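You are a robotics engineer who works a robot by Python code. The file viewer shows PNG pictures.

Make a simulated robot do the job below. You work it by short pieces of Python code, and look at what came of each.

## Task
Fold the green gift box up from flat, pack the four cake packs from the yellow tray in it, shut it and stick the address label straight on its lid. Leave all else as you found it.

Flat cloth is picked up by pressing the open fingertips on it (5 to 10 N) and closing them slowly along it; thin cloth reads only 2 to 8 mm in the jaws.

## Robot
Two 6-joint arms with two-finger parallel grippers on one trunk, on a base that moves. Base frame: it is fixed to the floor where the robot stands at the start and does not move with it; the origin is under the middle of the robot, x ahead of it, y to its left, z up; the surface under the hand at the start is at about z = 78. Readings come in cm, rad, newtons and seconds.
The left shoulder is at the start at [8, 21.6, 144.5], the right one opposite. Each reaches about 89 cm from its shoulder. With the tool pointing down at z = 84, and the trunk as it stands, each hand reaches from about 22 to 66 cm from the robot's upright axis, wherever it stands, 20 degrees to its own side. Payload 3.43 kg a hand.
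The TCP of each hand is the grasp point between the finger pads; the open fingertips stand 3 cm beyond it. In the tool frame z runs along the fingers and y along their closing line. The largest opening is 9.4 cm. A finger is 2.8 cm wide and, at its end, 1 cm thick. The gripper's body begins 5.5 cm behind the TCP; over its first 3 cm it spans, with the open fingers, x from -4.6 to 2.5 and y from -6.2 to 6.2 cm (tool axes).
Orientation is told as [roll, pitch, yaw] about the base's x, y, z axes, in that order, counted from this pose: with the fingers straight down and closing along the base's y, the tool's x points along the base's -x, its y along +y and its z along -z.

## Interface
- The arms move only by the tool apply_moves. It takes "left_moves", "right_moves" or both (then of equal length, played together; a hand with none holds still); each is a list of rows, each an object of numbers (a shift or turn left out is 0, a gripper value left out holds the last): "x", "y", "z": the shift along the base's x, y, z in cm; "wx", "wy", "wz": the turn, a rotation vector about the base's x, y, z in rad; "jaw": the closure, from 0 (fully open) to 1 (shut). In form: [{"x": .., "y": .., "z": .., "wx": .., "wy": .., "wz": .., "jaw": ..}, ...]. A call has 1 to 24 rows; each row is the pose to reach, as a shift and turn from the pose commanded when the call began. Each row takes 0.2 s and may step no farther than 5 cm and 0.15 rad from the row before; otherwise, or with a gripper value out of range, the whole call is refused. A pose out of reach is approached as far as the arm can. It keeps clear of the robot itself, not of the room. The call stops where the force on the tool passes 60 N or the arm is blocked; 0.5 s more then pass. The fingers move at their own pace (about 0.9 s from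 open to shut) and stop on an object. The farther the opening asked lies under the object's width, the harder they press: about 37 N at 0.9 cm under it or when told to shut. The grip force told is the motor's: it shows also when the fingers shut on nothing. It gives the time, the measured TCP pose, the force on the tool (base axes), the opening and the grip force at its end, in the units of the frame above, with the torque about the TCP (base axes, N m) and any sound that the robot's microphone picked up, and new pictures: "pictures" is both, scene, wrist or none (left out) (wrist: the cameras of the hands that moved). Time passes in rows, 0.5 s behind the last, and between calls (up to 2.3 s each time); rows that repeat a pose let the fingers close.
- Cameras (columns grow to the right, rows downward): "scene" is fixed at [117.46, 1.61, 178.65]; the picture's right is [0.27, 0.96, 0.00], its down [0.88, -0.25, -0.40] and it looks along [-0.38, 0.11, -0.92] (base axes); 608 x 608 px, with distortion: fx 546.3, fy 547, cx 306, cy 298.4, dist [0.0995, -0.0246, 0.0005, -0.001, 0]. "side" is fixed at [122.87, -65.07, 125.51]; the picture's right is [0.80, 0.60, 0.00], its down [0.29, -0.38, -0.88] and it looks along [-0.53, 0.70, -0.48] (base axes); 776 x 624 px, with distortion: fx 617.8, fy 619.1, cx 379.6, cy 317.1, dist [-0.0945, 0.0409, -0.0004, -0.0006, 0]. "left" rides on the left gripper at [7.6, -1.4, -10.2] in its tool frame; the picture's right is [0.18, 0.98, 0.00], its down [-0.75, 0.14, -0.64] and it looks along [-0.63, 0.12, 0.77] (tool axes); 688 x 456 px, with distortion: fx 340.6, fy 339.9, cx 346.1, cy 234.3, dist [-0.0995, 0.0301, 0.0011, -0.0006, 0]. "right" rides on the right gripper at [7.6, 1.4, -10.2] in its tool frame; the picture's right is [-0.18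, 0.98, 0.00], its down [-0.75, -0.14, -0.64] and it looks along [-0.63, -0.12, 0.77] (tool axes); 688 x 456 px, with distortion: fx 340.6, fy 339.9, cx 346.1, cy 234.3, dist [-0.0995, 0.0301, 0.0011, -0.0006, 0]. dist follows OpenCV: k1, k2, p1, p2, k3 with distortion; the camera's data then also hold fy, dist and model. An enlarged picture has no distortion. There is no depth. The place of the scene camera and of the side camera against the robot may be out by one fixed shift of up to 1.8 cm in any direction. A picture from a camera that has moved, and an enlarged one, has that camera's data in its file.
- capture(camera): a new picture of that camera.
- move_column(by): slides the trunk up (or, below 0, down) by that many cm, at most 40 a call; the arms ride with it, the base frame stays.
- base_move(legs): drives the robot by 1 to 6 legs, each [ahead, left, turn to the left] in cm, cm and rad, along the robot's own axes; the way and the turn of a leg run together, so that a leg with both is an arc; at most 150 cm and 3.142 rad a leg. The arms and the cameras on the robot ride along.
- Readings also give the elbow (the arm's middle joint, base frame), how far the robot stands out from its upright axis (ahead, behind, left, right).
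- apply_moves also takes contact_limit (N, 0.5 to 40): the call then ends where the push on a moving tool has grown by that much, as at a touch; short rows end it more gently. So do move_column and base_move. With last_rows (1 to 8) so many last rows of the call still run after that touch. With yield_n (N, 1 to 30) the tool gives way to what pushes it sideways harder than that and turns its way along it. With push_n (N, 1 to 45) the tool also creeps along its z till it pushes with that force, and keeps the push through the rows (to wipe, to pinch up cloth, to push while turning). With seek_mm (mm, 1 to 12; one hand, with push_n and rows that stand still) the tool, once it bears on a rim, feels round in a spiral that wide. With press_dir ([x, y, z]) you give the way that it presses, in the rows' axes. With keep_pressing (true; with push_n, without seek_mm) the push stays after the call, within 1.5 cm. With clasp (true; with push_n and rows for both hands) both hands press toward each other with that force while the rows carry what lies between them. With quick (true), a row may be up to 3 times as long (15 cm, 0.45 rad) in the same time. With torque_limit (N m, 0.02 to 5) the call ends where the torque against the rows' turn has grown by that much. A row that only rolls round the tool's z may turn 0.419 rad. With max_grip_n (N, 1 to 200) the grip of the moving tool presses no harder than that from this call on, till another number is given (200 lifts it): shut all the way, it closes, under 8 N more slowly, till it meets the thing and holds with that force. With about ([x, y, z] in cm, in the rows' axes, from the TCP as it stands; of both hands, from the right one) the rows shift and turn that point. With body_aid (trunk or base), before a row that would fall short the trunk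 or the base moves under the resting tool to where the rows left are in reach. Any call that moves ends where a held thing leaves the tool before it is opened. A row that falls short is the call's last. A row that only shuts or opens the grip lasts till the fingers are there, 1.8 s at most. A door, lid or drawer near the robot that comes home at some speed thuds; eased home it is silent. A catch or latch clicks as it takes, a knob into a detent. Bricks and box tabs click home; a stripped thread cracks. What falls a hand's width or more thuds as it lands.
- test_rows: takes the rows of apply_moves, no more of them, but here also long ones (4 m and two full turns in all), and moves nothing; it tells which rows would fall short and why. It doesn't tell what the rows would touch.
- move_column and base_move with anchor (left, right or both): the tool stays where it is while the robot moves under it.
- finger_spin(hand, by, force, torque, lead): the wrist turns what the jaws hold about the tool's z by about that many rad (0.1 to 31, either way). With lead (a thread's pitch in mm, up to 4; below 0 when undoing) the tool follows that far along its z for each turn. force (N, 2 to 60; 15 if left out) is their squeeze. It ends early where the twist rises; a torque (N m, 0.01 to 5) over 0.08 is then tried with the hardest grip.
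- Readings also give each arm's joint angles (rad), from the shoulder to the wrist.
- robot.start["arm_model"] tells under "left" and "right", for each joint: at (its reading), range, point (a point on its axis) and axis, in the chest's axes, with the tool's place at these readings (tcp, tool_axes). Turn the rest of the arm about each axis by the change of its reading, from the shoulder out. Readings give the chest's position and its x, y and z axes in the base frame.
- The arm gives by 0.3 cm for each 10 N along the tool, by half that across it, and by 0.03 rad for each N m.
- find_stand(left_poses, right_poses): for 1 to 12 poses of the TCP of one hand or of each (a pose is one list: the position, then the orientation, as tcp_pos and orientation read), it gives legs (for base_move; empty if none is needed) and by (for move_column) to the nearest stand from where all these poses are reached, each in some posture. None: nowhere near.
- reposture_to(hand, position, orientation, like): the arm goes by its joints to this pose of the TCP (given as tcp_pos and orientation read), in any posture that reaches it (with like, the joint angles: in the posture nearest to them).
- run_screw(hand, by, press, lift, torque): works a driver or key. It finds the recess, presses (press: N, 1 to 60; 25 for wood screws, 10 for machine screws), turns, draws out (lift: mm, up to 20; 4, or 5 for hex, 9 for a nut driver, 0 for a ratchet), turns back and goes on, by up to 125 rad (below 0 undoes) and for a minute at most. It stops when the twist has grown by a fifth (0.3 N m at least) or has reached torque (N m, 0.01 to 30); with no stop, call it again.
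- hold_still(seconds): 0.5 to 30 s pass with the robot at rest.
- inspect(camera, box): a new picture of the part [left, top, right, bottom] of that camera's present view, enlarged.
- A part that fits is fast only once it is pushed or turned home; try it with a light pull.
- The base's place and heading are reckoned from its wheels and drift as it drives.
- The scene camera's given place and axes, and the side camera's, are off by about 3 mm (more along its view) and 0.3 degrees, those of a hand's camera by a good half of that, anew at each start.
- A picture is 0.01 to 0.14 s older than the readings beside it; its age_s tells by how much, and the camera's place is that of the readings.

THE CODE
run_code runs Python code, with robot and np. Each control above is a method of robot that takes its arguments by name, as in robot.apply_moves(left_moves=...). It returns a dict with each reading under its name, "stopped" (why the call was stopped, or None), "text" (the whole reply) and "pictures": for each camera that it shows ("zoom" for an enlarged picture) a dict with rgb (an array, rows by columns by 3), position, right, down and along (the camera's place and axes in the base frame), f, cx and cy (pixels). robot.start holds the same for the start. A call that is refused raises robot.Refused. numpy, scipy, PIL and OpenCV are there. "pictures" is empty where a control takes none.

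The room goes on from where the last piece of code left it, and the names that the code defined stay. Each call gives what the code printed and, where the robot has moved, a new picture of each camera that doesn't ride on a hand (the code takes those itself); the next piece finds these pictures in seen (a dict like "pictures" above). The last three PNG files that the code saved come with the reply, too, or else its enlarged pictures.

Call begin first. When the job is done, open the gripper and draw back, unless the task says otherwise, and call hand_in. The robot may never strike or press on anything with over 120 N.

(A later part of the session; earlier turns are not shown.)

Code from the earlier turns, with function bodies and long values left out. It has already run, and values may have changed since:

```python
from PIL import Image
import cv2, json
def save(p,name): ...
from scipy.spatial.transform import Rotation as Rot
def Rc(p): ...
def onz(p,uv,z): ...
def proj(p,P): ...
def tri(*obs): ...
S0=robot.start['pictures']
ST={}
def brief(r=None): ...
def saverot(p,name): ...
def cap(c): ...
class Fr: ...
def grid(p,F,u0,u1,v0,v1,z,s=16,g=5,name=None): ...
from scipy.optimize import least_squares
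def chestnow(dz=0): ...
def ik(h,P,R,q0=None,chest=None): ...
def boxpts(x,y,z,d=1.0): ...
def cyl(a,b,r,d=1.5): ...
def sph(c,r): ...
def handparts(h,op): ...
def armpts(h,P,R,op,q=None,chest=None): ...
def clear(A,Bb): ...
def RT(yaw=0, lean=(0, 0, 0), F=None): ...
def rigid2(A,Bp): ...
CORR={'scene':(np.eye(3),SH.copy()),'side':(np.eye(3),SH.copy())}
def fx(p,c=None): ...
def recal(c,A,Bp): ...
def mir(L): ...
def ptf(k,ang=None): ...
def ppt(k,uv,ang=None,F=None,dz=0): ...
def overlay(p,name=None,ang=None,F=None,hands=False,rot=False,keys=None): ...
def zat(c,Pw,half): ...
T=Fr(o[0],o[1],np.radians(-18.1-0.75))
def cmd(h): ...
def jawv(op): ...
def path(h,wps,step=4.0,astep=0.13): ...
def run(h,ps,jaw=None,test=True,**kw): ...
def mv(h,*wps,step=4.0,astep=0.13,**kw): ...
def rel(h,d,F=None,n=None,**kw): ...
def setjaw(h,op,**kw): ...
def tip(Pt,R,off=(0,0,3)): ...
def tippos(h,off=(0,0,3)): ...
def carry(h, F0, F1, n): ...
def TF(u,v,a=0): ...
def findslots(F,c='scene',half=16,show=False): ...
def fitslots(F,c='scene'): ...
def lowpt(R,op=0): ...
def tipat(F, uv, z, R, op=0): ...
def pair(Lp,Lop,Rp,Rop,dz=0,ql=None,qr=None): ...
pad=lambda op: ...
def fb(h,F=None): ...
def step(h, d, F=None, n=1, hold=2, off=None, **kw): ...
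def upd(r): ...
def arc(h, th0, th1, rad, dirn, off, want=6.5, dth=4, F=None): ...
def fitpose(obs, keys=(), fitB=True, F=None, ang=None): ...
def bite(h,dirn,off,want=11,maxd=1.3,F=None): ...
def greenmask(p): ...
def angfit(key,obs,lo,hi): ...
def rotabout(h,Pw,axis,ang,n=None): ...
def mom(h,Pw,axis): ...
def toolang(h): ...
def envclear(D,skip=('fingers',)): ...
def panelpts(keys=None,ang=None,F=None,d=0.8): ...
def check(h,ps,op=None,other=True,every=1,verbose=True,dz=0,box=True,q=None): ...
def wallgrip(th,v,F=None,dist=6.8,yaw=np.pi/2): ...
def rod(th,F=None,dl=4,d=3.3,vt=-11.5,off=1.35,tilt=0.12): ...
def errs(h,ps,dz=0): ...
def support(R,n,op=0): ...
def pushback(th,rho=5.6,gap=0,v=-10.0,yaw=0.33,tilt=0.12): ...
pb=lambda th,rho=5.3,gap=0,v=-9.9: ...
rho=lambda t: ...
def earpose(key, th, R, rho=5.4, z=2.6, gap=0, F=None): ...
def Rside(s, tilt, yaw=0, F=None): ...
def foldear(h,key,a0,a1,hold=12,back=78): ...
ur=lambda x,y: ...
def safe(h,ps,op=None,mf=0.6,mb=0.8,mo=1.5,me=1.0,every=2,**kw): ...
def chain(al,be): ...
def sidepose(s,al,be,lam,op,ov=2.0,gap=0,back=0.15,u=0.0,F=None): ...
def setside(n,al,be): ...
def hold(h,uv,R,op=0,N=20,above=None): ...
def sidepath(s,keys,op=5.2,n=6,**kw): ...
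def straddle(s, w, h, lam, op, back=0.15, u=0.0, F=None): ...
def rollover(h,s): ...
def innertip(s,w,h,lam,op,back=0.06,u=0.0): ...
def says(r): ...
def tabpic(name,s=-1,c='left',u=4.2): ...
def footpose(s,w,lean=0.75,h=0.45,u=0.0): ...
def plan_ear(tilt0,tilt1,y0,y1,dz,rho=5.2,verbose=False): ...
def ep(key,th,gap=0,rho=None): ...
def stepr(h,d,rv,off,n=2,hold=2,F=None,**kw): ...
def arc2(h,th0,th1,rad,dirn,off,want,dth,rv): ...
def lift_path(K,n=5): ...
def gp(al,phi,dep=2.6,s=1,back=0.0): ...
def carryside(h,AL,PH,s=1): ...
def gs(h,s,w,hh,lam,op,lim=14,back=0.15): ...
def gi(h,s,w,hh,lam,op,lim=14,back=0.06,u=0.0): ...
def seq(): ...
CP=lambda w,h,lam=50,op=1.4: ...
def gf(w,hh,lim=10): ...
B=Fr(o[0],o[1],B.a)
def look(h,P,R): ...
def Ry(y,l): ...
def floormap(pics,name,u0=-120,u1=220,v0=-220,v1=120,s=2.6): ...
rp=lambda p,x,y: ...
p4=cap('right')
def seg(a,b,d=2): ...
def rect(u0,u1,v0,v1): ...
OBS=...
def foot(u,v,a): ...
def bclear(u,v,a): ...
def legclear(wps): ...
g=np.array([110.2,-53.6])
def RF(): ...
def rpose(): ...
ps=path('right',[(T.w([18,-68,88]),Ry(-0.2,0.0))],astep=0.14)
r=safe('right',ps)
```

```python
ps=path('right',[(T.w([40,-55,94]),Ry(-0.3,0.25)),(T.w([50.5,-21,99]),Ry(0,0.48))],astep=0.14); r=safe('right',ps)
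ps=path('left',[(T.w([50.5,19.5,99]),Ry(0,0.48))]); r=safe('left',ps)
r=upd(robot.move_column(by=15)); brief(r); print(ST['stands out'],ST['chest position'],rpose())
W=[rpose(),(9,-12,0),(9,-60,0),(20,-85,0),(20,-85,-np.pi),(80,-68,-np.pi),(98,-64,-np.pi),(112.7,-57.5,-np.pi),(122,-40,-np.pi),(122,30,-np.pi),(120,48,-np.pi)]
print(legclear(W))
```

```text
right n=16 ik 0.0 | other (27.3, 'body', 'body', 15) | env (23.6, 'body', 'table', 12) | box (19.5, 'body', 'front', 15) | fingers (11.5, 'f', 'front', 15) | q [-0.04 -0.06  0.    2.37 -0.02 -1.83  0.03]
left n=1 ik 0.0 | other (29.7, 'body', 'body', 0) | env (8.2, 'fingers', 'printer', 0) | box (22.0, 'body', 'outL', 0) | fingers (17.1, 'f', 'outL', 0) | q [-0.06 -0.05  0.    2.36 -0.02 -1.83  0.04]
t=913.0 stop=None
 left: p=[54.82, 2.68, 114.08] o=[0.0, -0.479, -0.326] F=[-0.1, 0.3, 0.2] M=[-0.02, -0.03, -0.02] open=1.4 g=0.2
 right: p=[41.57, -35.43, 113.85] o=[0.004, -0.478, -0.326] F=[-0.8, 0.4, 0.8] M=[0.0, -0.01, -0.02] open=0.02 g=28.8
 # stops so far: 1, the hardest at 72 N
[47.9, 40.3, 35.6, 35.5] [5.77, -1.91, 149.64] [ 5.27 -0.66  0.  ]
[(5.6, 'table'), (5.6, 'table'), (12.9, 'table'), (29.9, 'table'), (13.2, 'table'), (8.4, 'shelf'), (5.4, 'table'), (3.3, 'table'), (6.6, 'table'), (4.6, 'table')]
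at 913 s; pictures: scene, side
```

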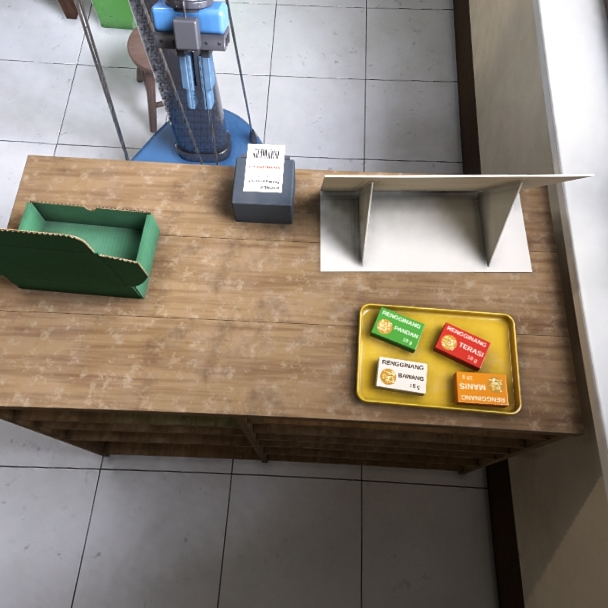

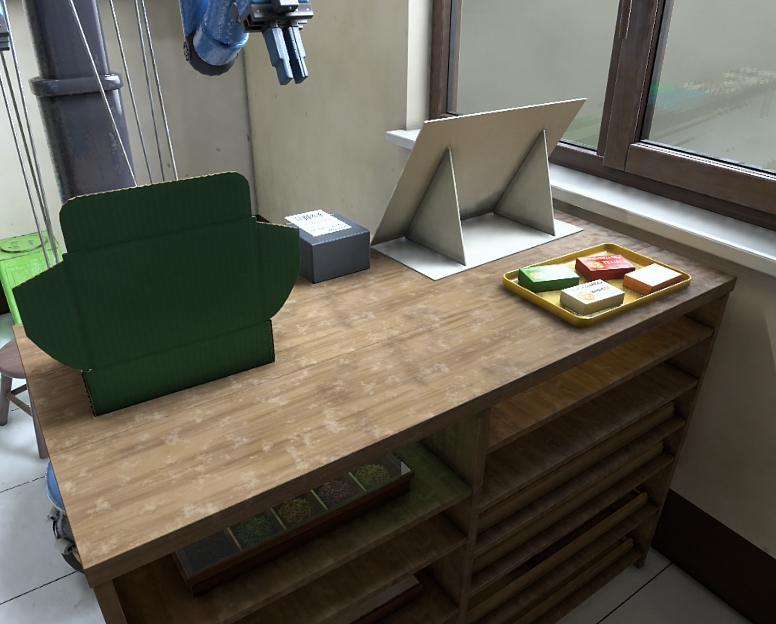

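```python
print(robot.start['stands out'])
print([l for l in robot.start['text'].split('\n') if 'stands' in l])
for z in (0,8,16,25): print(z,[T.l(onz(p4,(687-x,455-y),z))[0][:2].round(1) for x,y in [(280,279),(252,262),(165,253),(121,218),(250,254),(190,244)]])
pz=robot.inspect(camera='scene',box=[60,0,300,240])['pictures']['zoom']; save(pz,'a.png')
pz=robot.inspect(camera='side',box=[0,380,250,580])['pictures']['zoom']; save(pz,'b.png')
im=np.asarray(p4['rgb']).astype(np.uint8).copy(); ro=rpose()
for z,col in((8,(255,0,0)),):
    for k in (np.pi/3,np.pi,-np.pi/3):
        t=np.linspace(0,2*np.pi,60); Q=np.c_[ro[0]+20.5*np.cos(k)+12.8*np.cos(t),ro[1]+20.5*np.sin(k)+12.8*np.sin(t),np.full(60,z)]
        for x,y in proj(p4,T.w(Q)): cv2.circle(im,(int(x),int(y)),1,col,-1)
Image.fromarray(im[::-1,::-1][140:330,80:365]).resize((855,570),Image.BICUBIC).save('c.png')
```

```text
[64.3, 33.2, 30.6, 30.4]
['stands out: [64.3, 33.2, 30.6, 30.4]']
0 [array([ 13.1, -26.4]), array([  5.6, -17.9]), array([-22.1,  -6.2]), array([-37.6,  13.4]), array([  5.5, -14.7]), array([-13.6,  -5.1])]
8 [array([ 13.3, -30.3]), array([  6.4, -22.4]), array([-19. , -11.7]), array([-33.3,   6.3]), array([  6.3, -19.5]), array([-11.2, -10.7])]
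16 [array([ 13.5, -34.1]), array([  7.2, -27. ]), array([-16. , -17.2]), array([-29. ,  -0.8]), array([  7.1, -24.4]), array([ -8.9, -16.3])]
25 [array([ 13.8, -38.5]), array([  8.2, -32.1]), array([-12.5, -23.4]), array([-24.1,  -8.8]), array([  8.1, -29.8]), array([ -6.2, -22.6])]
at 913 s; pictures: a.png, b.png, c.png
```

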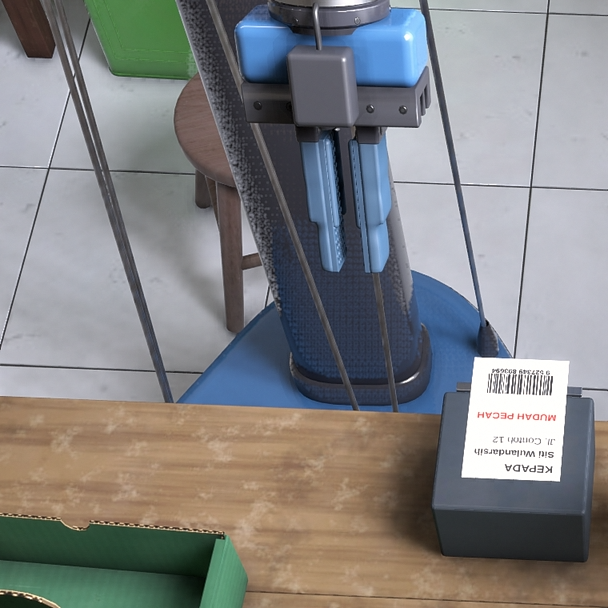

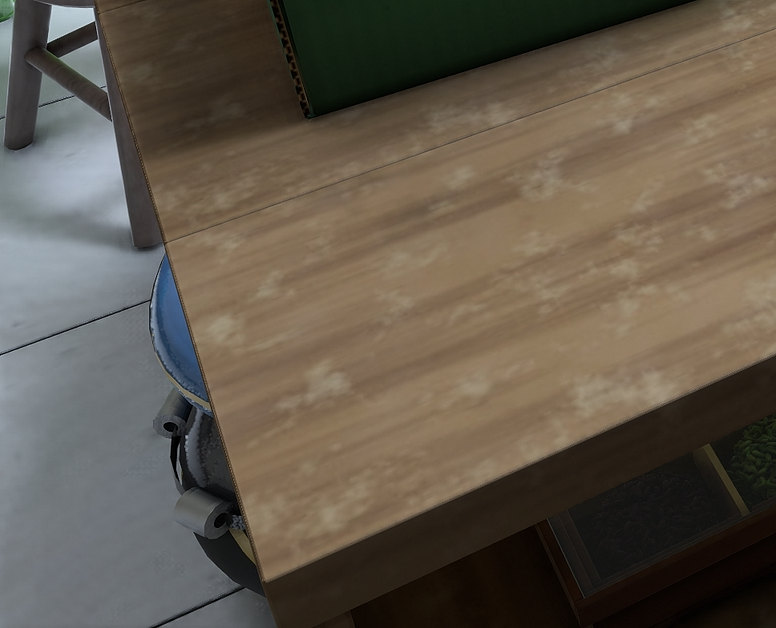

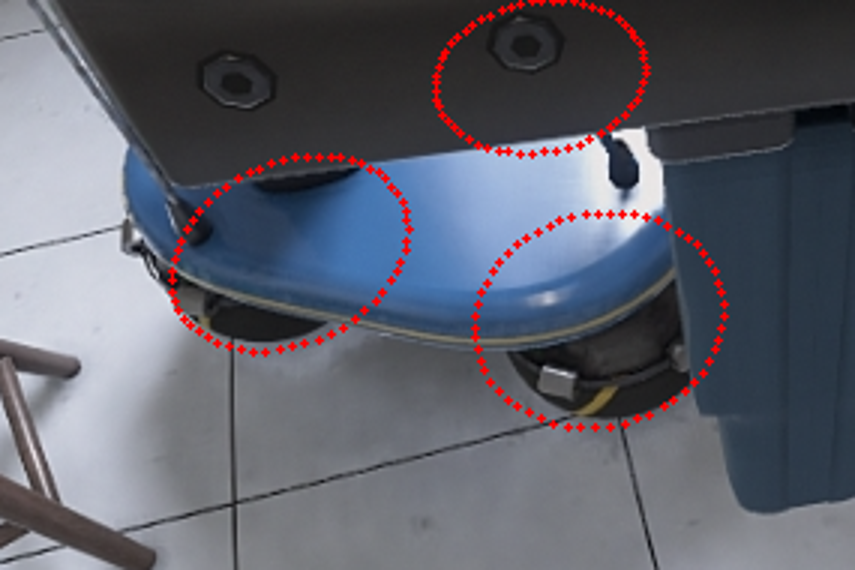

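```python
def drive(wps,**kw):
    cur=rpose(); legs=[]
    for w in wps:
        d=np.array(w[:2])-cur[:2]; a=cur[2]; c,s=np.cos(a),np.sin(a)
        if np.linalg.norm(d)>0.3: legs.append([float(c*d[0]+s*d[1]),float(-s*d[0]+c*d[1]),0.0])
        da=(w[2]-a+np.pi)%(2*np.pi)-np.pi
        if abs(da)>0.006: legs.append([0.0,0.0,float(da)])
        cur=np.array([w[0],w[1],a+da])
    r=upd(robot.base_move(legs=legs,**kw)); print('legs',np.round(legs,2).tolist(),'->',rpose().round(3),says(r)); return r
r=drive([(8,-12,0),(8,-55,0),(22,-85,0)])
pa=cap('left'); saverot(pa,'a.png')
r=drive([(22,-85,-np.pi/2),(22,-85,-np.pi+0.001)])
pb_=cap('right'); saverot(pb_,'b.png')
```

```text
legs [[2.7, -11.34, 0.0], [0.0, -43.0, 0.0], [14.0, -30.0, 0.0]] -> [  8.39 -15.79   0.01] ["stopped in leg 2: the robot was blocked (the scanner: something stands in the base's way); the commanded pose is now the measured one"]
legs [[12.99, -69.33, 0.0], [0.0, 0.0, -1.58], [0.0, 0.0, -1.57]] -> [  8.39 -15.79   0.01] ["stopped in leg 1: the robot was blocked (the scanner: something stands in the base's way); the commanded pose is now the measured one"]
at 919 s; pictures: scene, side, a.png, b.png
```

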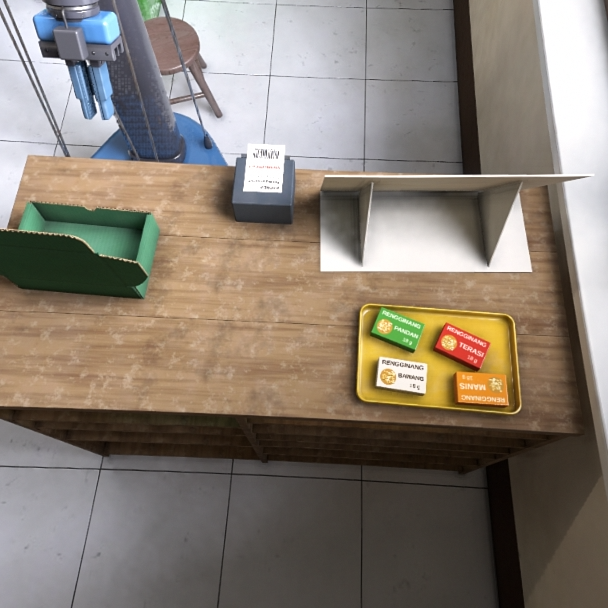

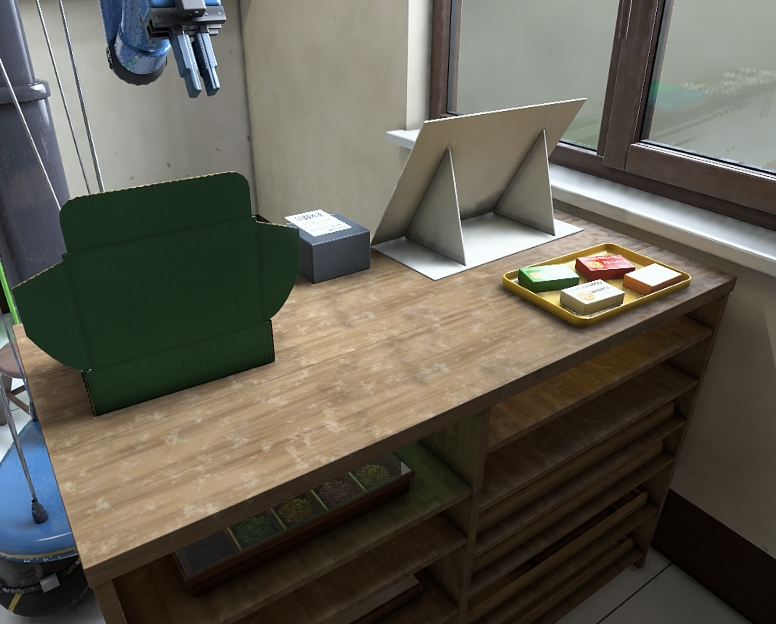

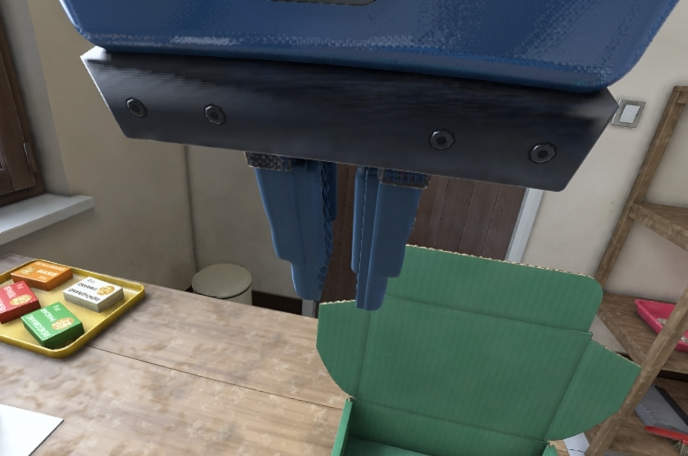

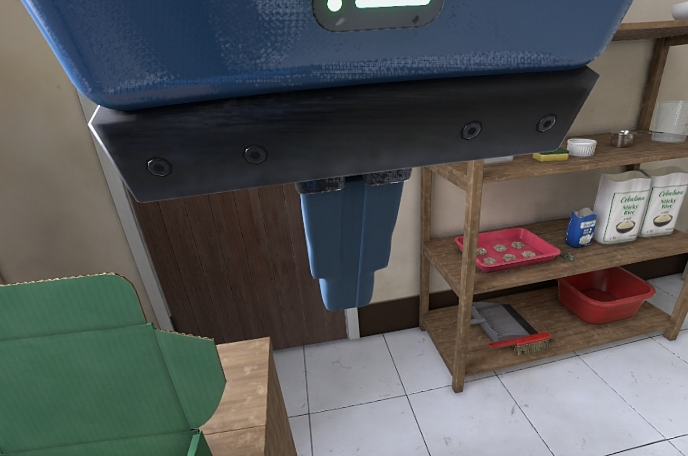

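```python
print(r['text'][-900:])
r=drive([(5.2,-15.8,0.01)])
r=drive([(5.2,-26,0.01)])
```

```text
ft_moment: [-0.02, 0.0, -0.05]
left_opening: 1.4
left_grip_force: 0.0
left_joint angles: [-0.059, -0.044, 0.0, 2.368, -0.028, -1.847, 0.042]
left_elbow: [19.9, 0.37, 113.4]
right_tcp_pos: [39.82, -50.41, 113.89]
right_orientation: [-0.001, -0.478, -0.324]
right_contact_force: [-0.4, -0.7, 0.1]
right_moment: [-0.02, -0.01, -0.03]
right_opening: 0.02
right_grip_force: 28.8
right_joint angles: [-0.04, -0.059, 0.0, 2.379, -0.021, -1.841, 0.033]
right_elbow: [5.82, -40.42, 113.5]
trunk travel left (down, up): [-82.8, 1.2]
robot x, y, heading: [3.51, -17.09, -0.32]
stands out: [47.8, 41.2, 35.0, 33.7]
chest position: [3.69, -16.87, 149.64]
chest axes: [[0.9494, -0.3141, -0.0001], [0.3141, 0.9494, 0.0], [0.0001, -0.0001, 1.0]]
stops so far: 3, the hardest at 72 N
stopped in leg 1: the robot was blocked (the scanner: something stands in the base's way); the commanded pose is now the measured one
legs [[-3.19, 0.01, 0.0]] -> [  5.32 -15.67   0.01] []
legs [[-0.21, -10.33, 0.0]] -> [  5.4  -26.03   0.01] []
at 922 s; pictures: scene, side
```

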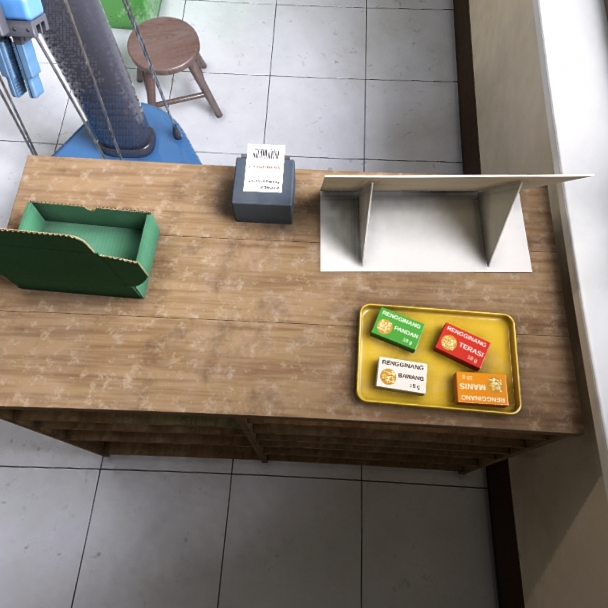

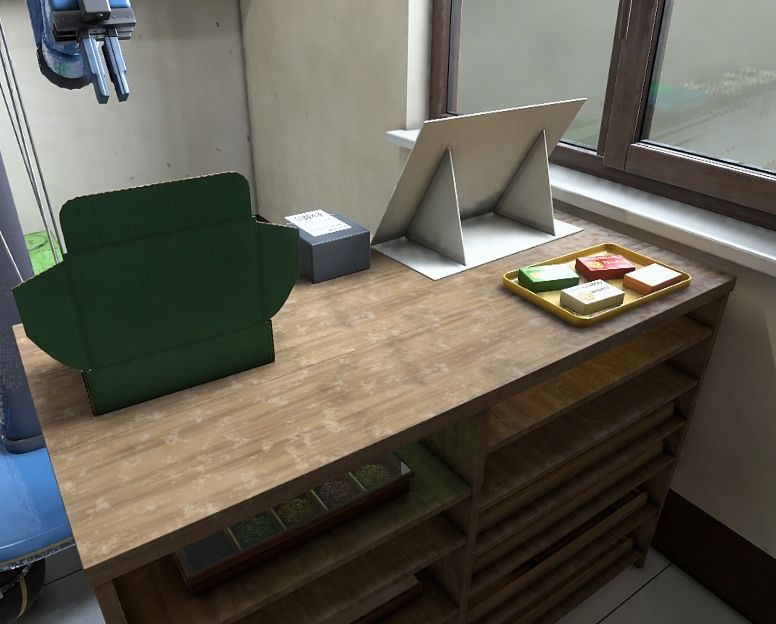

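```python
r=drive([(5.6,-45,0.01),(9,-62,0.01),(22,-87,0.01)])
if not r['stopped']:
    pa=cap('left'); saverot(pa,'a.png'); pa2=cap('right'); saverot(pa2,'b.png')
```

```text
legs [[-0.04, -18.97, 0.0], [3.23, -17.03, 0.0], [12.75, -25.13, 0.0]] -> [ 21.67 -87.53   0.01] []
at 927 s; pictures: scene, side, a.png, b.png
```

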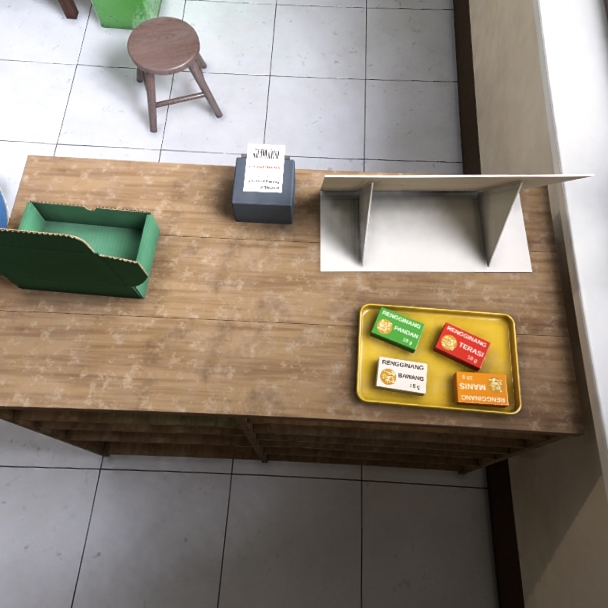

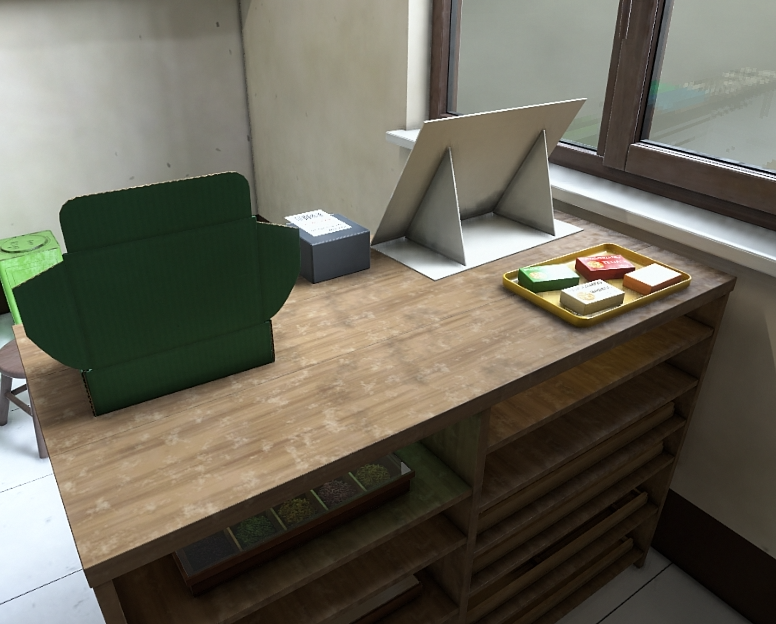

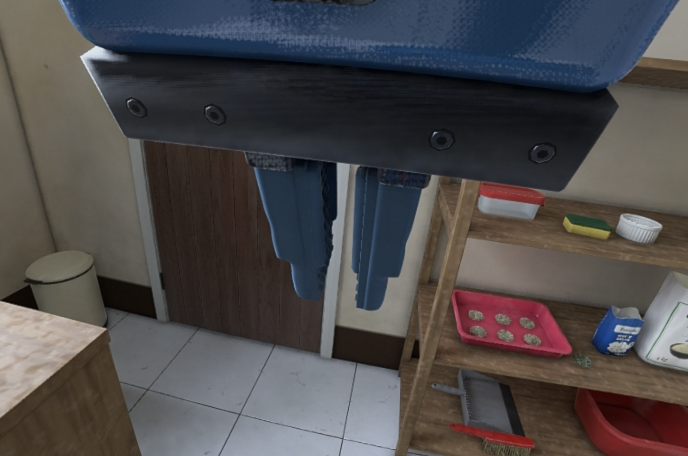

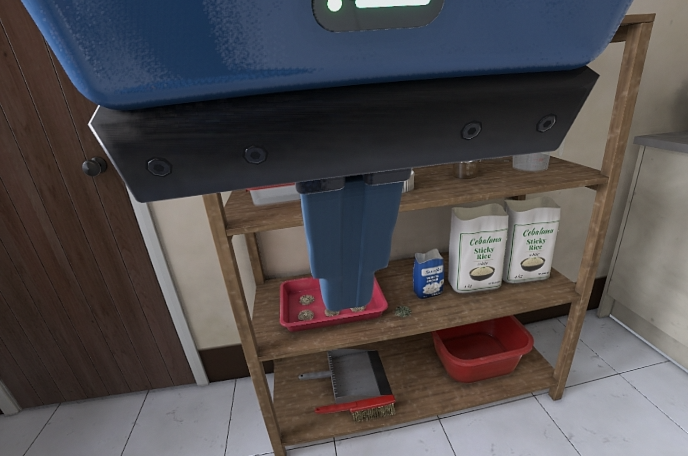

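```python
rz=lambda p,x,y,z:T.l(onz(p,(687-x,455-y),z))[0].round(1)
print('table corner',rz(pa,106,328,78),'fixed',T.l(onz(fx(seen['side']),(84,569),78)))
print('shelf back leg',rz(pa,402,372,0),'door frame R',rz(pa,326,358,0),'door frame L',rz(pa,162,321,0),'bin foot',rz(pa,106,322,0),[rz(pa,60,265,z) for z in (25,30,35)],[rz(pa,94,262,z) for z in (25,30,35)])
print('shelf far leg',rz(pa2,556,399,0),'door frame',rz(pa2,203,384,0))
X,e=tri((pa,(687-470,455-185)),(pa2,(687-213,455-195))); 
print('knob', [rz(pa2,90,168,z) for z in (85,95,100)])
floormap([fx(seen['scene']),pa2,pa],'m.png',u0=60,u1=200,v0=-140,v1=110,s=4)
```

```text
table corner [ 91.4 -25.3  78. ] fixed [[ 91.46 -25.24  78.  ]]
shelf back leg [171.6 -86.9   0. ] door frame R [171.5 -51.7   0. ] door frame L [172.6  34.2   0. ] bin foot [163.3  59.9   0. ] [array([168.5,  86.3,  25. ]), array([162.5,  78.1,  30. ]), array([156.5,  69.9,  35. ])] [array([176.4,  73.1,  25. ]), array([170. ,  65.6,  30. ]), array([163.6,  58.1,  35. ])]
shelf far leg [ 129.8 -192.5   -0. ] door frame [171.6 -51.2   0. ]
knob [array([272.9,  19.1,  85. ]), array([210.1, -17.1,  95. ]), array([178.8, -35.2, 100. ])]
at 927 s; pictures: m.png
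```

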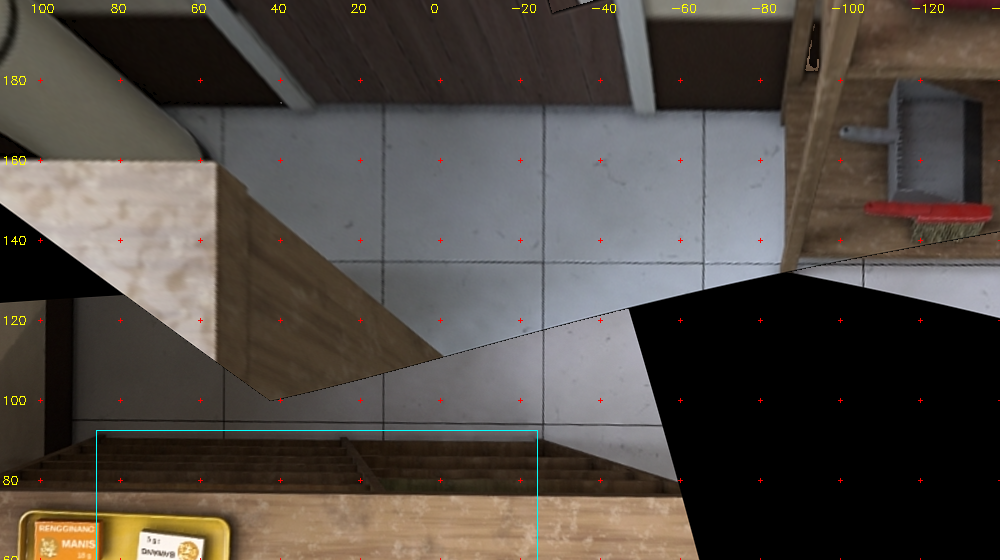

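```python
OBS={'table':rect(37.0,91.8,-25.5,86),'shelf':rect(129.5,172,-193,-85),'wall':seg((166,-85),(166,92)),'left':seg((-120,88),(172,88)),'stool':rect(-68,-33,-41,-3),'tins':rect(-120,-85,-75,-10),'bin':rect(149,171,59,83)}
W2=[(22,-87,2.66),(86,-72,2.66),(102,-63.5,2.66),(110.8,-55.6,2.66),(120,-47.3,2.66),(127,-35,2.66),(127,-10,2.66),(127,-10,np.pi),(125,40,np.pi)]
print(legclear(W2))
def axclear(W): return [min((round(float(np.linalg.norm(o-(np.array(a[:2])*(1-t)+np.array(b[:2])*t),axis=1).min()),1),n) for n,o in OBS.items() for t in np.linspace(0,1,15)) for a,b in zip(W[:-1],W[1:])]
print(axclear(W2))
r=drive([(rpose()[0],rpose()[1],2.66)]); 
if not r['stopped']: r=drive([(86,-72,2.66)])
pa=cap('left'); pa2=cap('right')
def tabover(p,name):
    im=overlay(p).copy()
    for a,b in [((37.0,-25.3),(91.5,-25.3)),((91.5,-25.3),(91.5,86)),((37,-25.3),(37,86))]:
        Q=T.w(np.c_[seg(a,b,2),np.full(len(seg(a,b,2)),78.)]); c=(Q-p['position'])@Rc(p).T; ok=(c[:,2]>1)&((c[:,0]**2+c[:,1]**2)<2.3*c[:,2]**2)
        for x,y in proj(p,Q)[ok]: cv2.circle(im,(int(round(x)),int(round(y))),1,(0,255,255),-1)
    Image.fromarray(np.ascontiguousarray(im[::-1,::-1])).save(name)
tabover(pa,'a.png'); tabover(pa2,'b.png')
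```

```text
[(12.8, 'shelf'), (2.4, 'shelf'), (2.4, 'shelf'), (7.1, 'shelf'), (8.0, 'wall'), (5.1, 'table'), (5.1, 'table'), (5.4, 'bin')]
[(45.4, 'shelf'), (34.9, 'shelf'), (34.4, 'shelf'), (34.8, 'shelf'), (35.3, 'table'), (35.2, 'table'), (35.2, 'table'), (30.6, 'bin')]
legs [[0.0, 0.0, 2.65]] -> [ 21.47 -87.79   2.69] []
legs [[-51.34, -42.16, 0.0], [0.0, 0.0, -0.03]] -> [ 87.28 -72.39   2.66] []
at 939 s; pictures: scene, side, a.png, b.png
```

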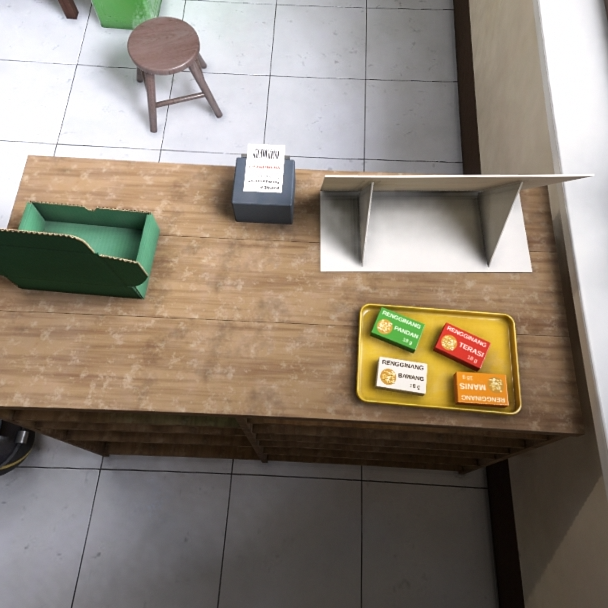

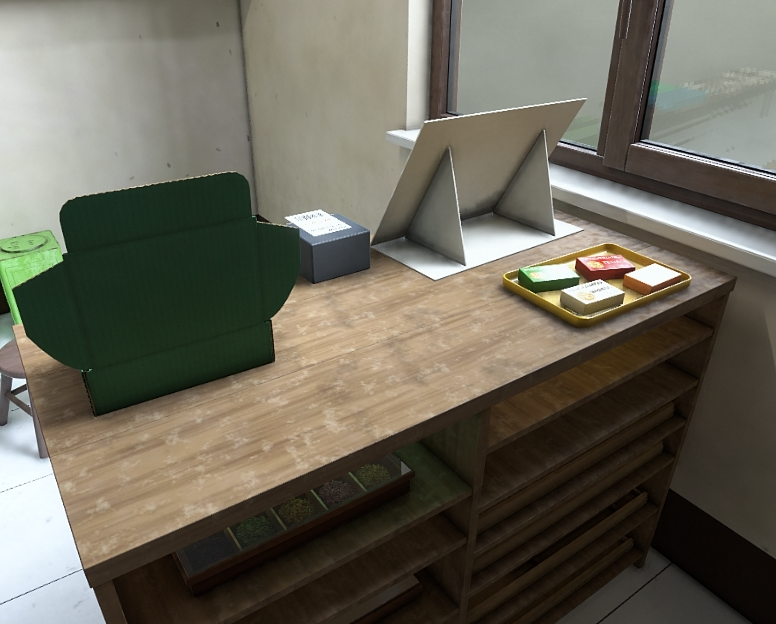

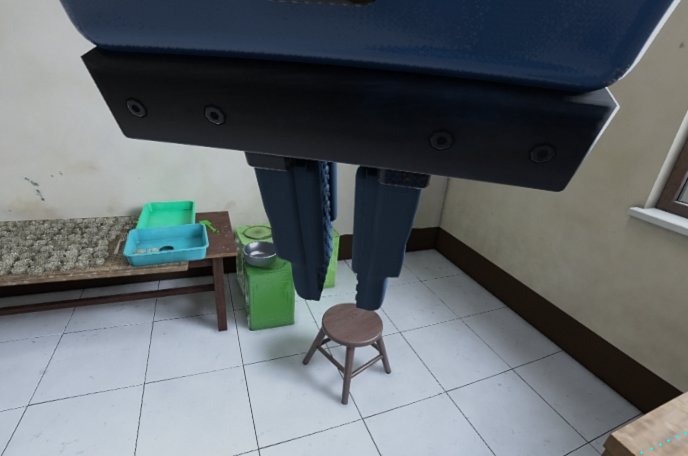

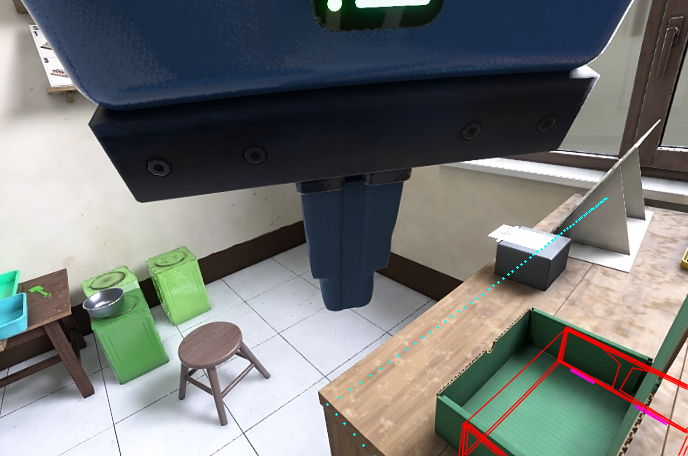

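```python
def reframe(R,t):
    # world points p (old reading frame) now read R p + t
    global T,B
    da=np.arctan2(R[1,0],R[0,0])
    def mvF(F): o=R@np.array([F.o[0],F.o[1],0])+t; return Fr(o[0],o[1],F.a+da)
    T=mvF(T); B=mvF(B)
    for c in CORR: R1,t1=CORR[c]; CORR[c]=(R@R1,R@t1+t)
def localize(obs,apply=True):
    # obs: (wrist picture, point in T, pixel in the turned picture)
    c0=RF().o[:2]
    def tf(x):
        R=Rot.from_euler('z',x[2]).as_matrix(); c=np.array([c0[0],c0[1],0]); return R,c-R@c+[x[0],x[1],0]
    def f(x):
        R,t=tf(x); return np.concatenate([proj(p,R@T.w(X)+t)[0]-(np.array([687,455])-px) for p,X,px in obs])
    s=least_squares(f,[0,0,0],loss='soft_l1',f_scale=2); print('drift',s.x[:2].round(2),round(np.degrees(s.x[2]),2),'deg; px res',s.fun.round(1))
    if apply: reframe(*tf(s.x)); print('robot in T',rpose().round(3))
sc=fx(seen['scene']); wl=lambda px,z:T.l(onz(sc,px,z))[0]
LM={'tNR':wl((28,155.5),78),'s1':wl((153.5,130.5),0),'s2':wl((219,116.5),0),'s3':wl((140,80),0),'plate':wl((321,271),78.1),'btop':np.array([58.99,38.87,104.7]),'tFR':np.array([91.46,-25.24,78])}
print(LM)
localize([(pa2,LM['tNR'],(319,392)),(pa2,LM['s1'],(223,424)),(pa2,LM['s2'],(268,377)),(pa2,LM['s3'],(181,398)),(pa2,LM['plate'],(632,272)),(pa2,LM['btop'],(660,120)),(pa,LM['tNR'],(610,436)),(pa,LM['s1'],(345,403)),(pa,LM['s2'],(388,373)),(pa,LM['s3'],(305,364))])
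tabover(pa2,'b.png')
```

```text
{'tNR': array([ 37.56, -25.  ,  78.  ]), 's1': array([-35.58, -28.86,   0.  ]), 's2': array([-43.99,  -3.56,   0.  ]), 's3': array([-60.96, -37.85,  -0.  ]), 'plate': array([62.67, 39.02, 78.1 ]), 'btop': array([ 58.99,  38.87, 104.7 ]), 'tFR': array([ 91.46, -25.24,  78.  ])}
drift [0.71 2.99] 3.51 deg; px res [  0.3  -0.2   0.1   3.3   0.8   2.3   0.2   3.7  -1.3  -0.7  15.  -24.3  -3.8  -2.2   1.7   1.7   0.    1.5   0.6   2.9]
robot in T [ 87.39 -75.47   2.6 ]
at 939 s; pictures: b.png
```

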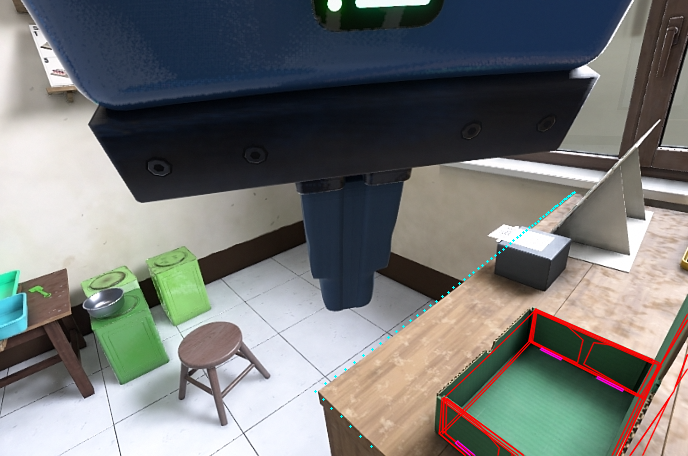

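```python
c=np.array([91.8,-25.5])
for a in (2.60,2.75):
  print('heading',a)
  for th in np.radians([-95,-85,-75,-65,-58,-50,-40,-30,-15,0]):
    best=None
    for rr in np.arange(32,48,0.5):
        q=c+rr*np.array([np.cos(th),np.sin(th)]); h_=bclear(q[0],q[1],a); ax=min(np.linalg.norm(o-q,axis=1).min() for o in OBS.values())
        sc_=min(h_[0],ax-28)
        if best is None or sc_>best[0]+0.01: best=(round(sc_,1),q.round(1),rr,h_,round(ax,1))
    print(round(np.degrees(th)),best)
```

```text
heading 2.6
-95 (11.6, array([ 87.8, -70.8]), np.float64(45.5), (11.6, 'shelf'), np.float64(44.0))
-85 (6.4, array([ 95.2, -64.8]), np.float64(39.5), (6.4, 'shelf'), np.float64(39.5))
-75 (4.6, array([101.2, -60.8]), np.float64(36.5), (4.6, 'shelf'), np.float64(36.5))
-65 (5.6, array([106.4, -56.8]), np.float64(34.5), (5.6, 'table'), np.float64(34.5))
-58 (np.float64(6.5), array([110.1, -54.8]), np.float64(34.5), (7.0, 'shelf'), np.float64(34.5))
-50 (np.float64(7.5), array([114.6, -52.7]), np.float64(35.5), (9.0, 'shelf'), np.float64(35.5))
-40 (np.float64(8.9), array([120.1, -49.3]), np.float64(37.0), (12.4, 'shelf'), np.float64(36.9))
-30 (10.5, array([125.1, -44.8]), np.float64(38.5), (10.5, 'wall'), np.float64(38.5))
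-15 (np.float64(8.5), array([127.1, -34.9]), np.float64(36.5), (8.6, 'wall'), np.float64(36.5))
0 (7.8, array([127.8, -25.5]), np.float64(36.0), (7.8, 'table'), np.float64(36.0))
heading 2.75
-95 (11.0, array([ 87.9, -69.8]), np.float64(44.5), (11.0, 'shelf'), np.float64(44.3))
-85 (6.5, array([ 95.3, -65.3]), np.float64(40.0), (6.5, 'shelf'), np.float64(39.5))
-75 (4.6, array([101.5, -61.7]), np.float64(37.5), (4.6, 'table'), np.float64(36.4))
-65 (5.6, array([107.4, -59. ]), np.float64(37.0), (5.6, 'shelf'), np.float64(34.1))
-58 (np.float64(6.4), array([110.9, -56. ]), np.float64(36.0), (6.5, 'table'), np.float64(34.4))
-50 (np.float64(7.5), array([114.6, -52.7]), np.float64(35.5), (8.4, 'table'), np.float64(35.5))
-40 (np.float64(8.9), array([120.1, -49.3]), np.float64(37.0), (12.2, 'table'), np.float64(36.9))
-30 (9.6, array([124.7, -44.5]), np.float64(38.0), (9.6, 'wall'), np.float64(38.0))
-15 (7.7, array([126.6, -34.8]), np.float64(36.0), (7.7, 'wall'), np.float64(36.0))
0 (np.float64(7.0), array([126.8, -25.5]), np.float64(35.0), (7.5, 'wall'), np.float64(35.0))
at 939 s; pictures: none, as the robot has not moved
```

```python
for w in [(89,-69.5),(95.2,-64.6)]:
    r=drive([(w[0],w[1],rpose()[2])])
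    if r['stopped']: break
pa2=cap('right'); tabover(pa2,'b.png')
pz=zat('scene',T.w([100,-40,10]),40); im=np.asarray(pz['rgb']).astype(np.uint8).copy(); ro=rpose()
for k in (np.pi/3,np.pi,-np.pi/3):
    t=np.linspace(0,2*np.pi,60); Q=np.c_[ro[0]+20.5*np.cos(k+ro[2])+12.8*np.cos(t),ro[1]+20.5*np.sin(k+ro[2])+12.8*np.sin(t),np.full(60,8.)]
    for x,y in proj(pz,T.w(Q)): cv2.circle(im,(int(x),int(y)),1,(255,0,0),-1)
Image.fromarray(im).save('a.png')
```

```text
legs [[1.68, -5.95, 0.0]] -> [ 89.04 -69.89   2.6 ] []
legs [[-2.55, -7.71, 0.0]] -> [ 95.09 -64.59   2.6 ] []
at 942 s; pictures: scene, side, b.png, a.png
```

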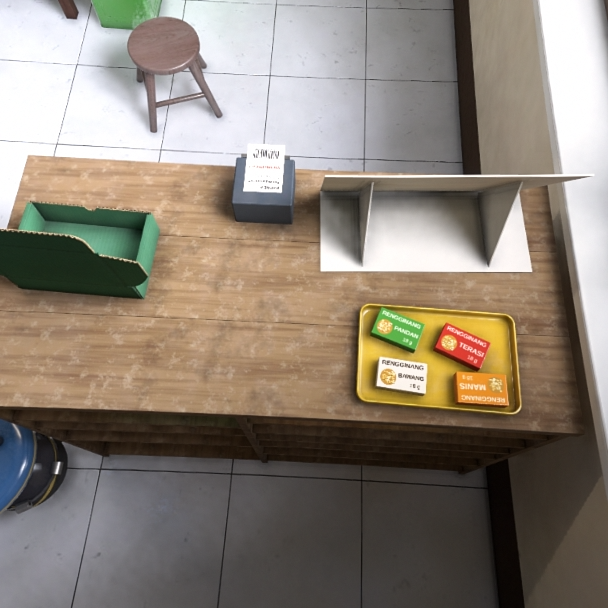

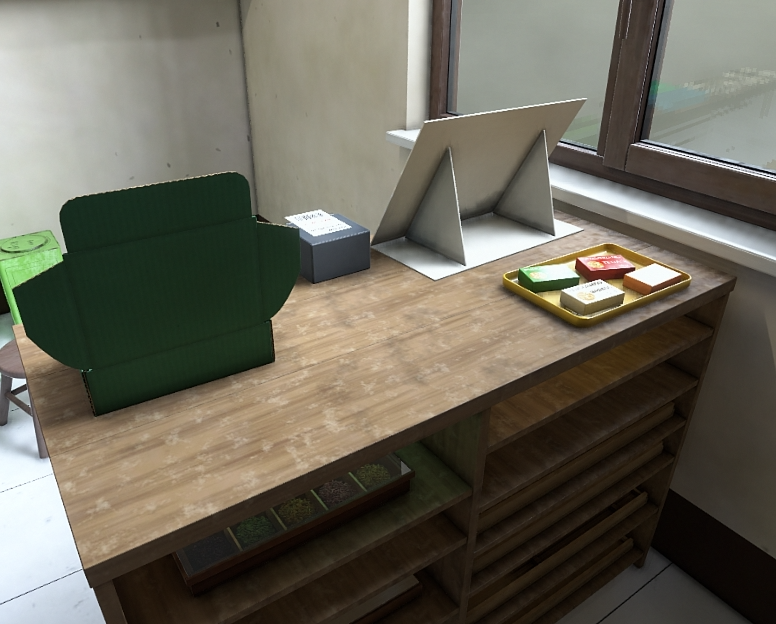

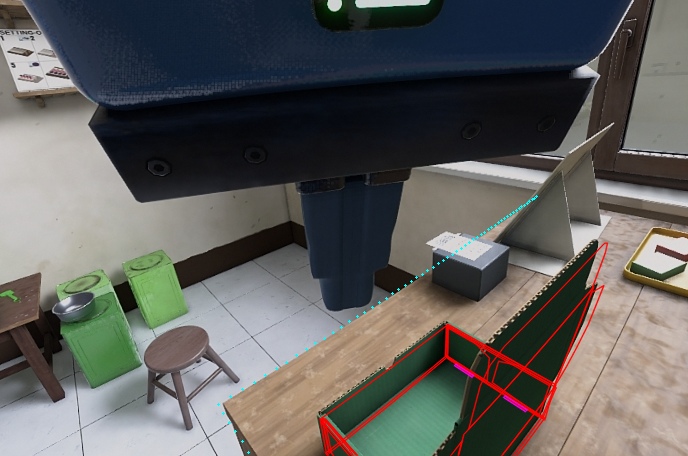

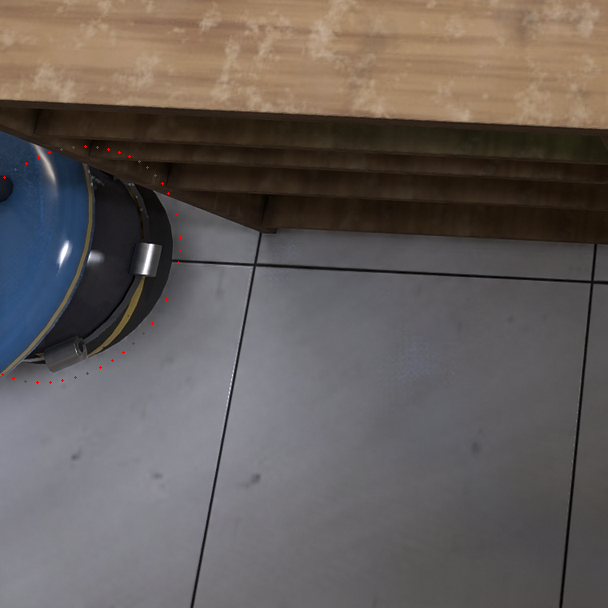

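```python
for w in [(101.0,-60.5),(106.4,-56.8),(110.4,-54.9),(114.6,-52.5),(120.1,-49.0),(125.1,-44),(127.3,-34),(127.5,-5)]:
    r=drive([(w[0],w[1],rpose()[2])])
    if r['stopped']: break
pa2=cap('right'); tabover(pa2,'b.png'); pa=cap('left'); tabover(pa,'a.png')
```

```text
legs [[-2.98, -6.55, 0.0]] -> [101.26 -60.05   2.6 ] []
legs [[-2.74, -5.42, 0.0]] -> [105.97 -57.09   2.6 ] []
legs [[-2.68, -4.15, 0.0]] -> [110.58 -54.67   2.59] []
legs [[-2.3, -3.95, 0.0]] -> [114.74 -52.58   2.6 ] []
legs [[-2.74, -5.83, 0.0]] -> [120.1  -48.91   2.6 ] []
legs [[-1.78, -6.78, 0.0]] -> [125.54 -44.24   2.6 ] []
legs [[3.76, -9.69, 0.0]] -> [126.87 -33.41   2.6 ] []
legs [[14.11, -24.66, 0.0]] -> [127.83  -5.11   2.61] []
at 956 s; pictures: scene, side, b.png, a.png
```

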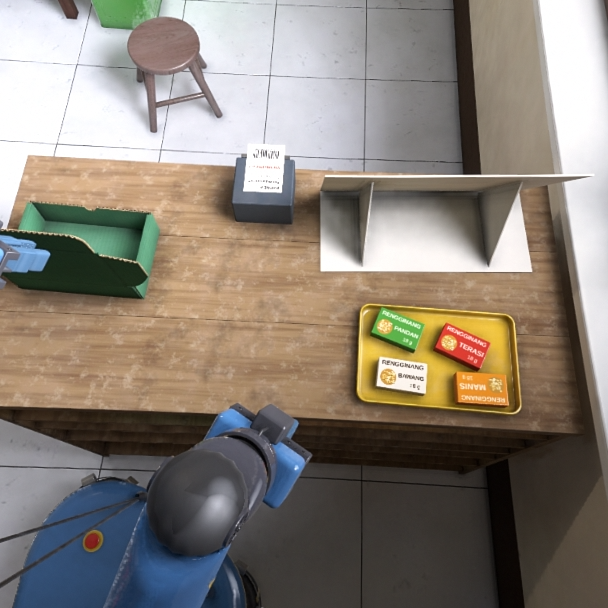

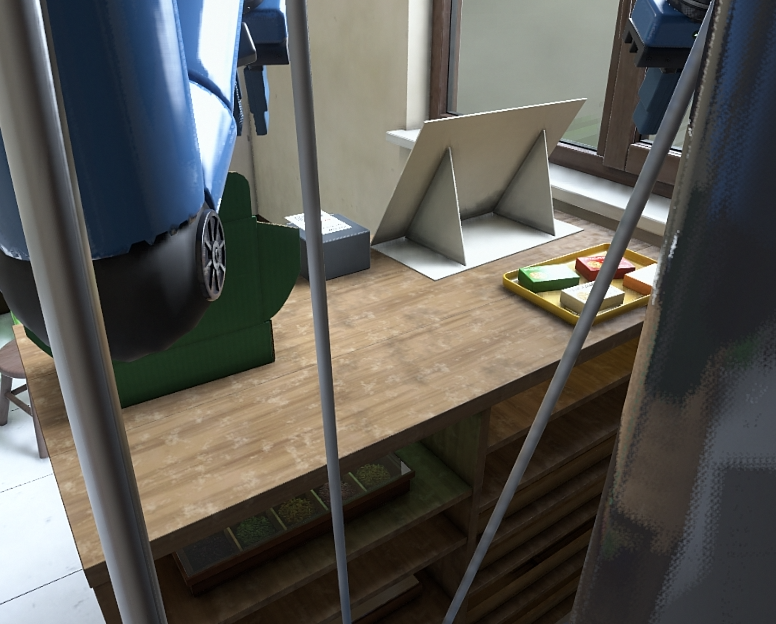

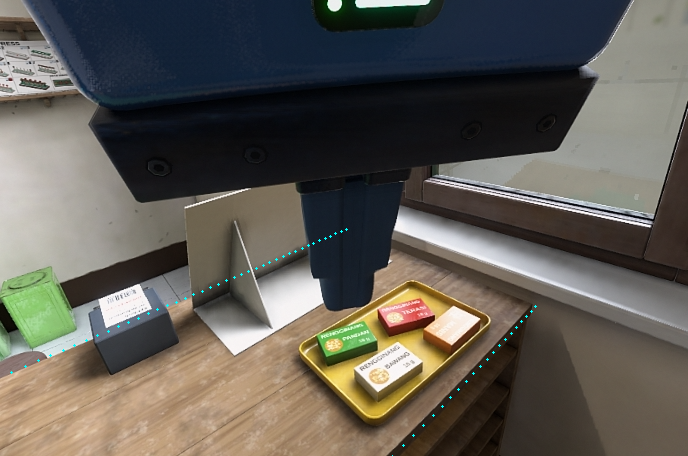

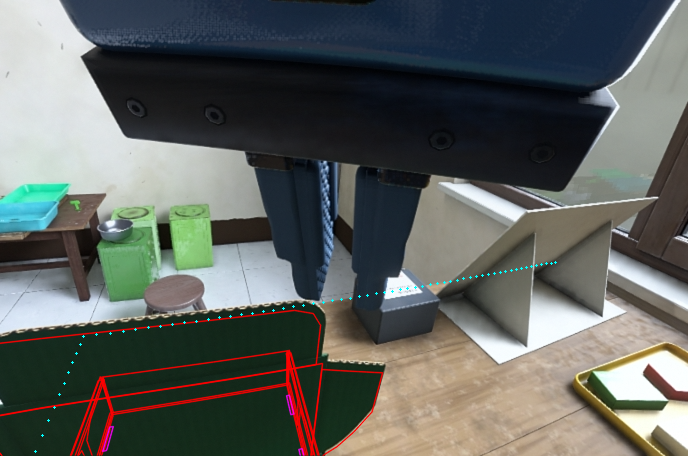

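```python
s0=fx(S0['scene']); wl0=lambda px,z:T.l(onz(s0,px,z))[0]
LM['btop2']=np.array([57.4,80.3,104.44]); LM['plate2']=wl0((531,272),78.1); LM['tFL']=wl0((584,431),78)
print(LM['plate2'],LM['tFL'])
localize([(pa2,LM['plate'],(234,356)),(pa,LM['plate'],(500,364)),(pa2,LM['btop'],(185,205)),(pa,LM['btop'],(528,210)),(pa,LM['btop2'],(657,198)),(pa,LM['plate2'],(627,313)),(pa2,LM['tFL'],(531,305))])
ro=rpose(); W3=[ro,(130.5,18,ro[2]),(130.5,18,3.5),(126.5,24,3.5)]; print(legclear(W3),axclear(W3))
```

```text
[61.33 80.7  78.1 ] [92.02 85.78 78.  ]
drift [-0.48  1.08] 0.48 deg; px res [ 0.2  1.5  2.1 -0.6  1.1 -0.1 -1.2 -0.6 -2.2  0.6  0.1  0.   0.2  2.2]
robot in T [128.57  -6.03   2.6 ]
[(5.1, 'wall'), (2.2, 'wall'), (3.5, 'wall')] [(35.5, 'wall'), (35.5, 'wall'), (34.7, 'table')]
at 956 s; pictures: none, as the robot has not moved
```

```python
r=drive([(130,16,rpose()[2])])
if not r['stopped']: r=drive([(rpose()[0],rpose()[1],3.5)])
if not r['stopped']: r=drive([(126.5,24,rpose()[2])])
pa2=cap('right'); tabover(pa2,'b.png'); pa=cap('left'); tabover(pa,'a.png'); brief()
```

```text
legs [[10.11, -19.63, 0.0]] -> [129.72  16.53   2.6 ] []
legs [[0.0, 0.0, 0.9]] -> [129.85  16.36  -2.76] []
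legs [[0.22, -8.34, 0.0]] -> [126.74  24.29  -2.76] []
t=962.6 stop=None
 left: p=[80.99, -34.39, 114.13] o=[0.005, -0.479, -3.018] F=[0.4, 0.3, 0.6] M=[0.0, -0.03, 0.05] open=1.4 g=0.0
 right: p=[76.23, 5.97, 113.81] o=[0.005, -0.48, -3.019] F=[-0.1, -0.1, -0.8] M=[-0.02, -0.03, 0.06] open=0.02 g=28.9
at 963 s; pictures: scene, side, b.png, a.png
```

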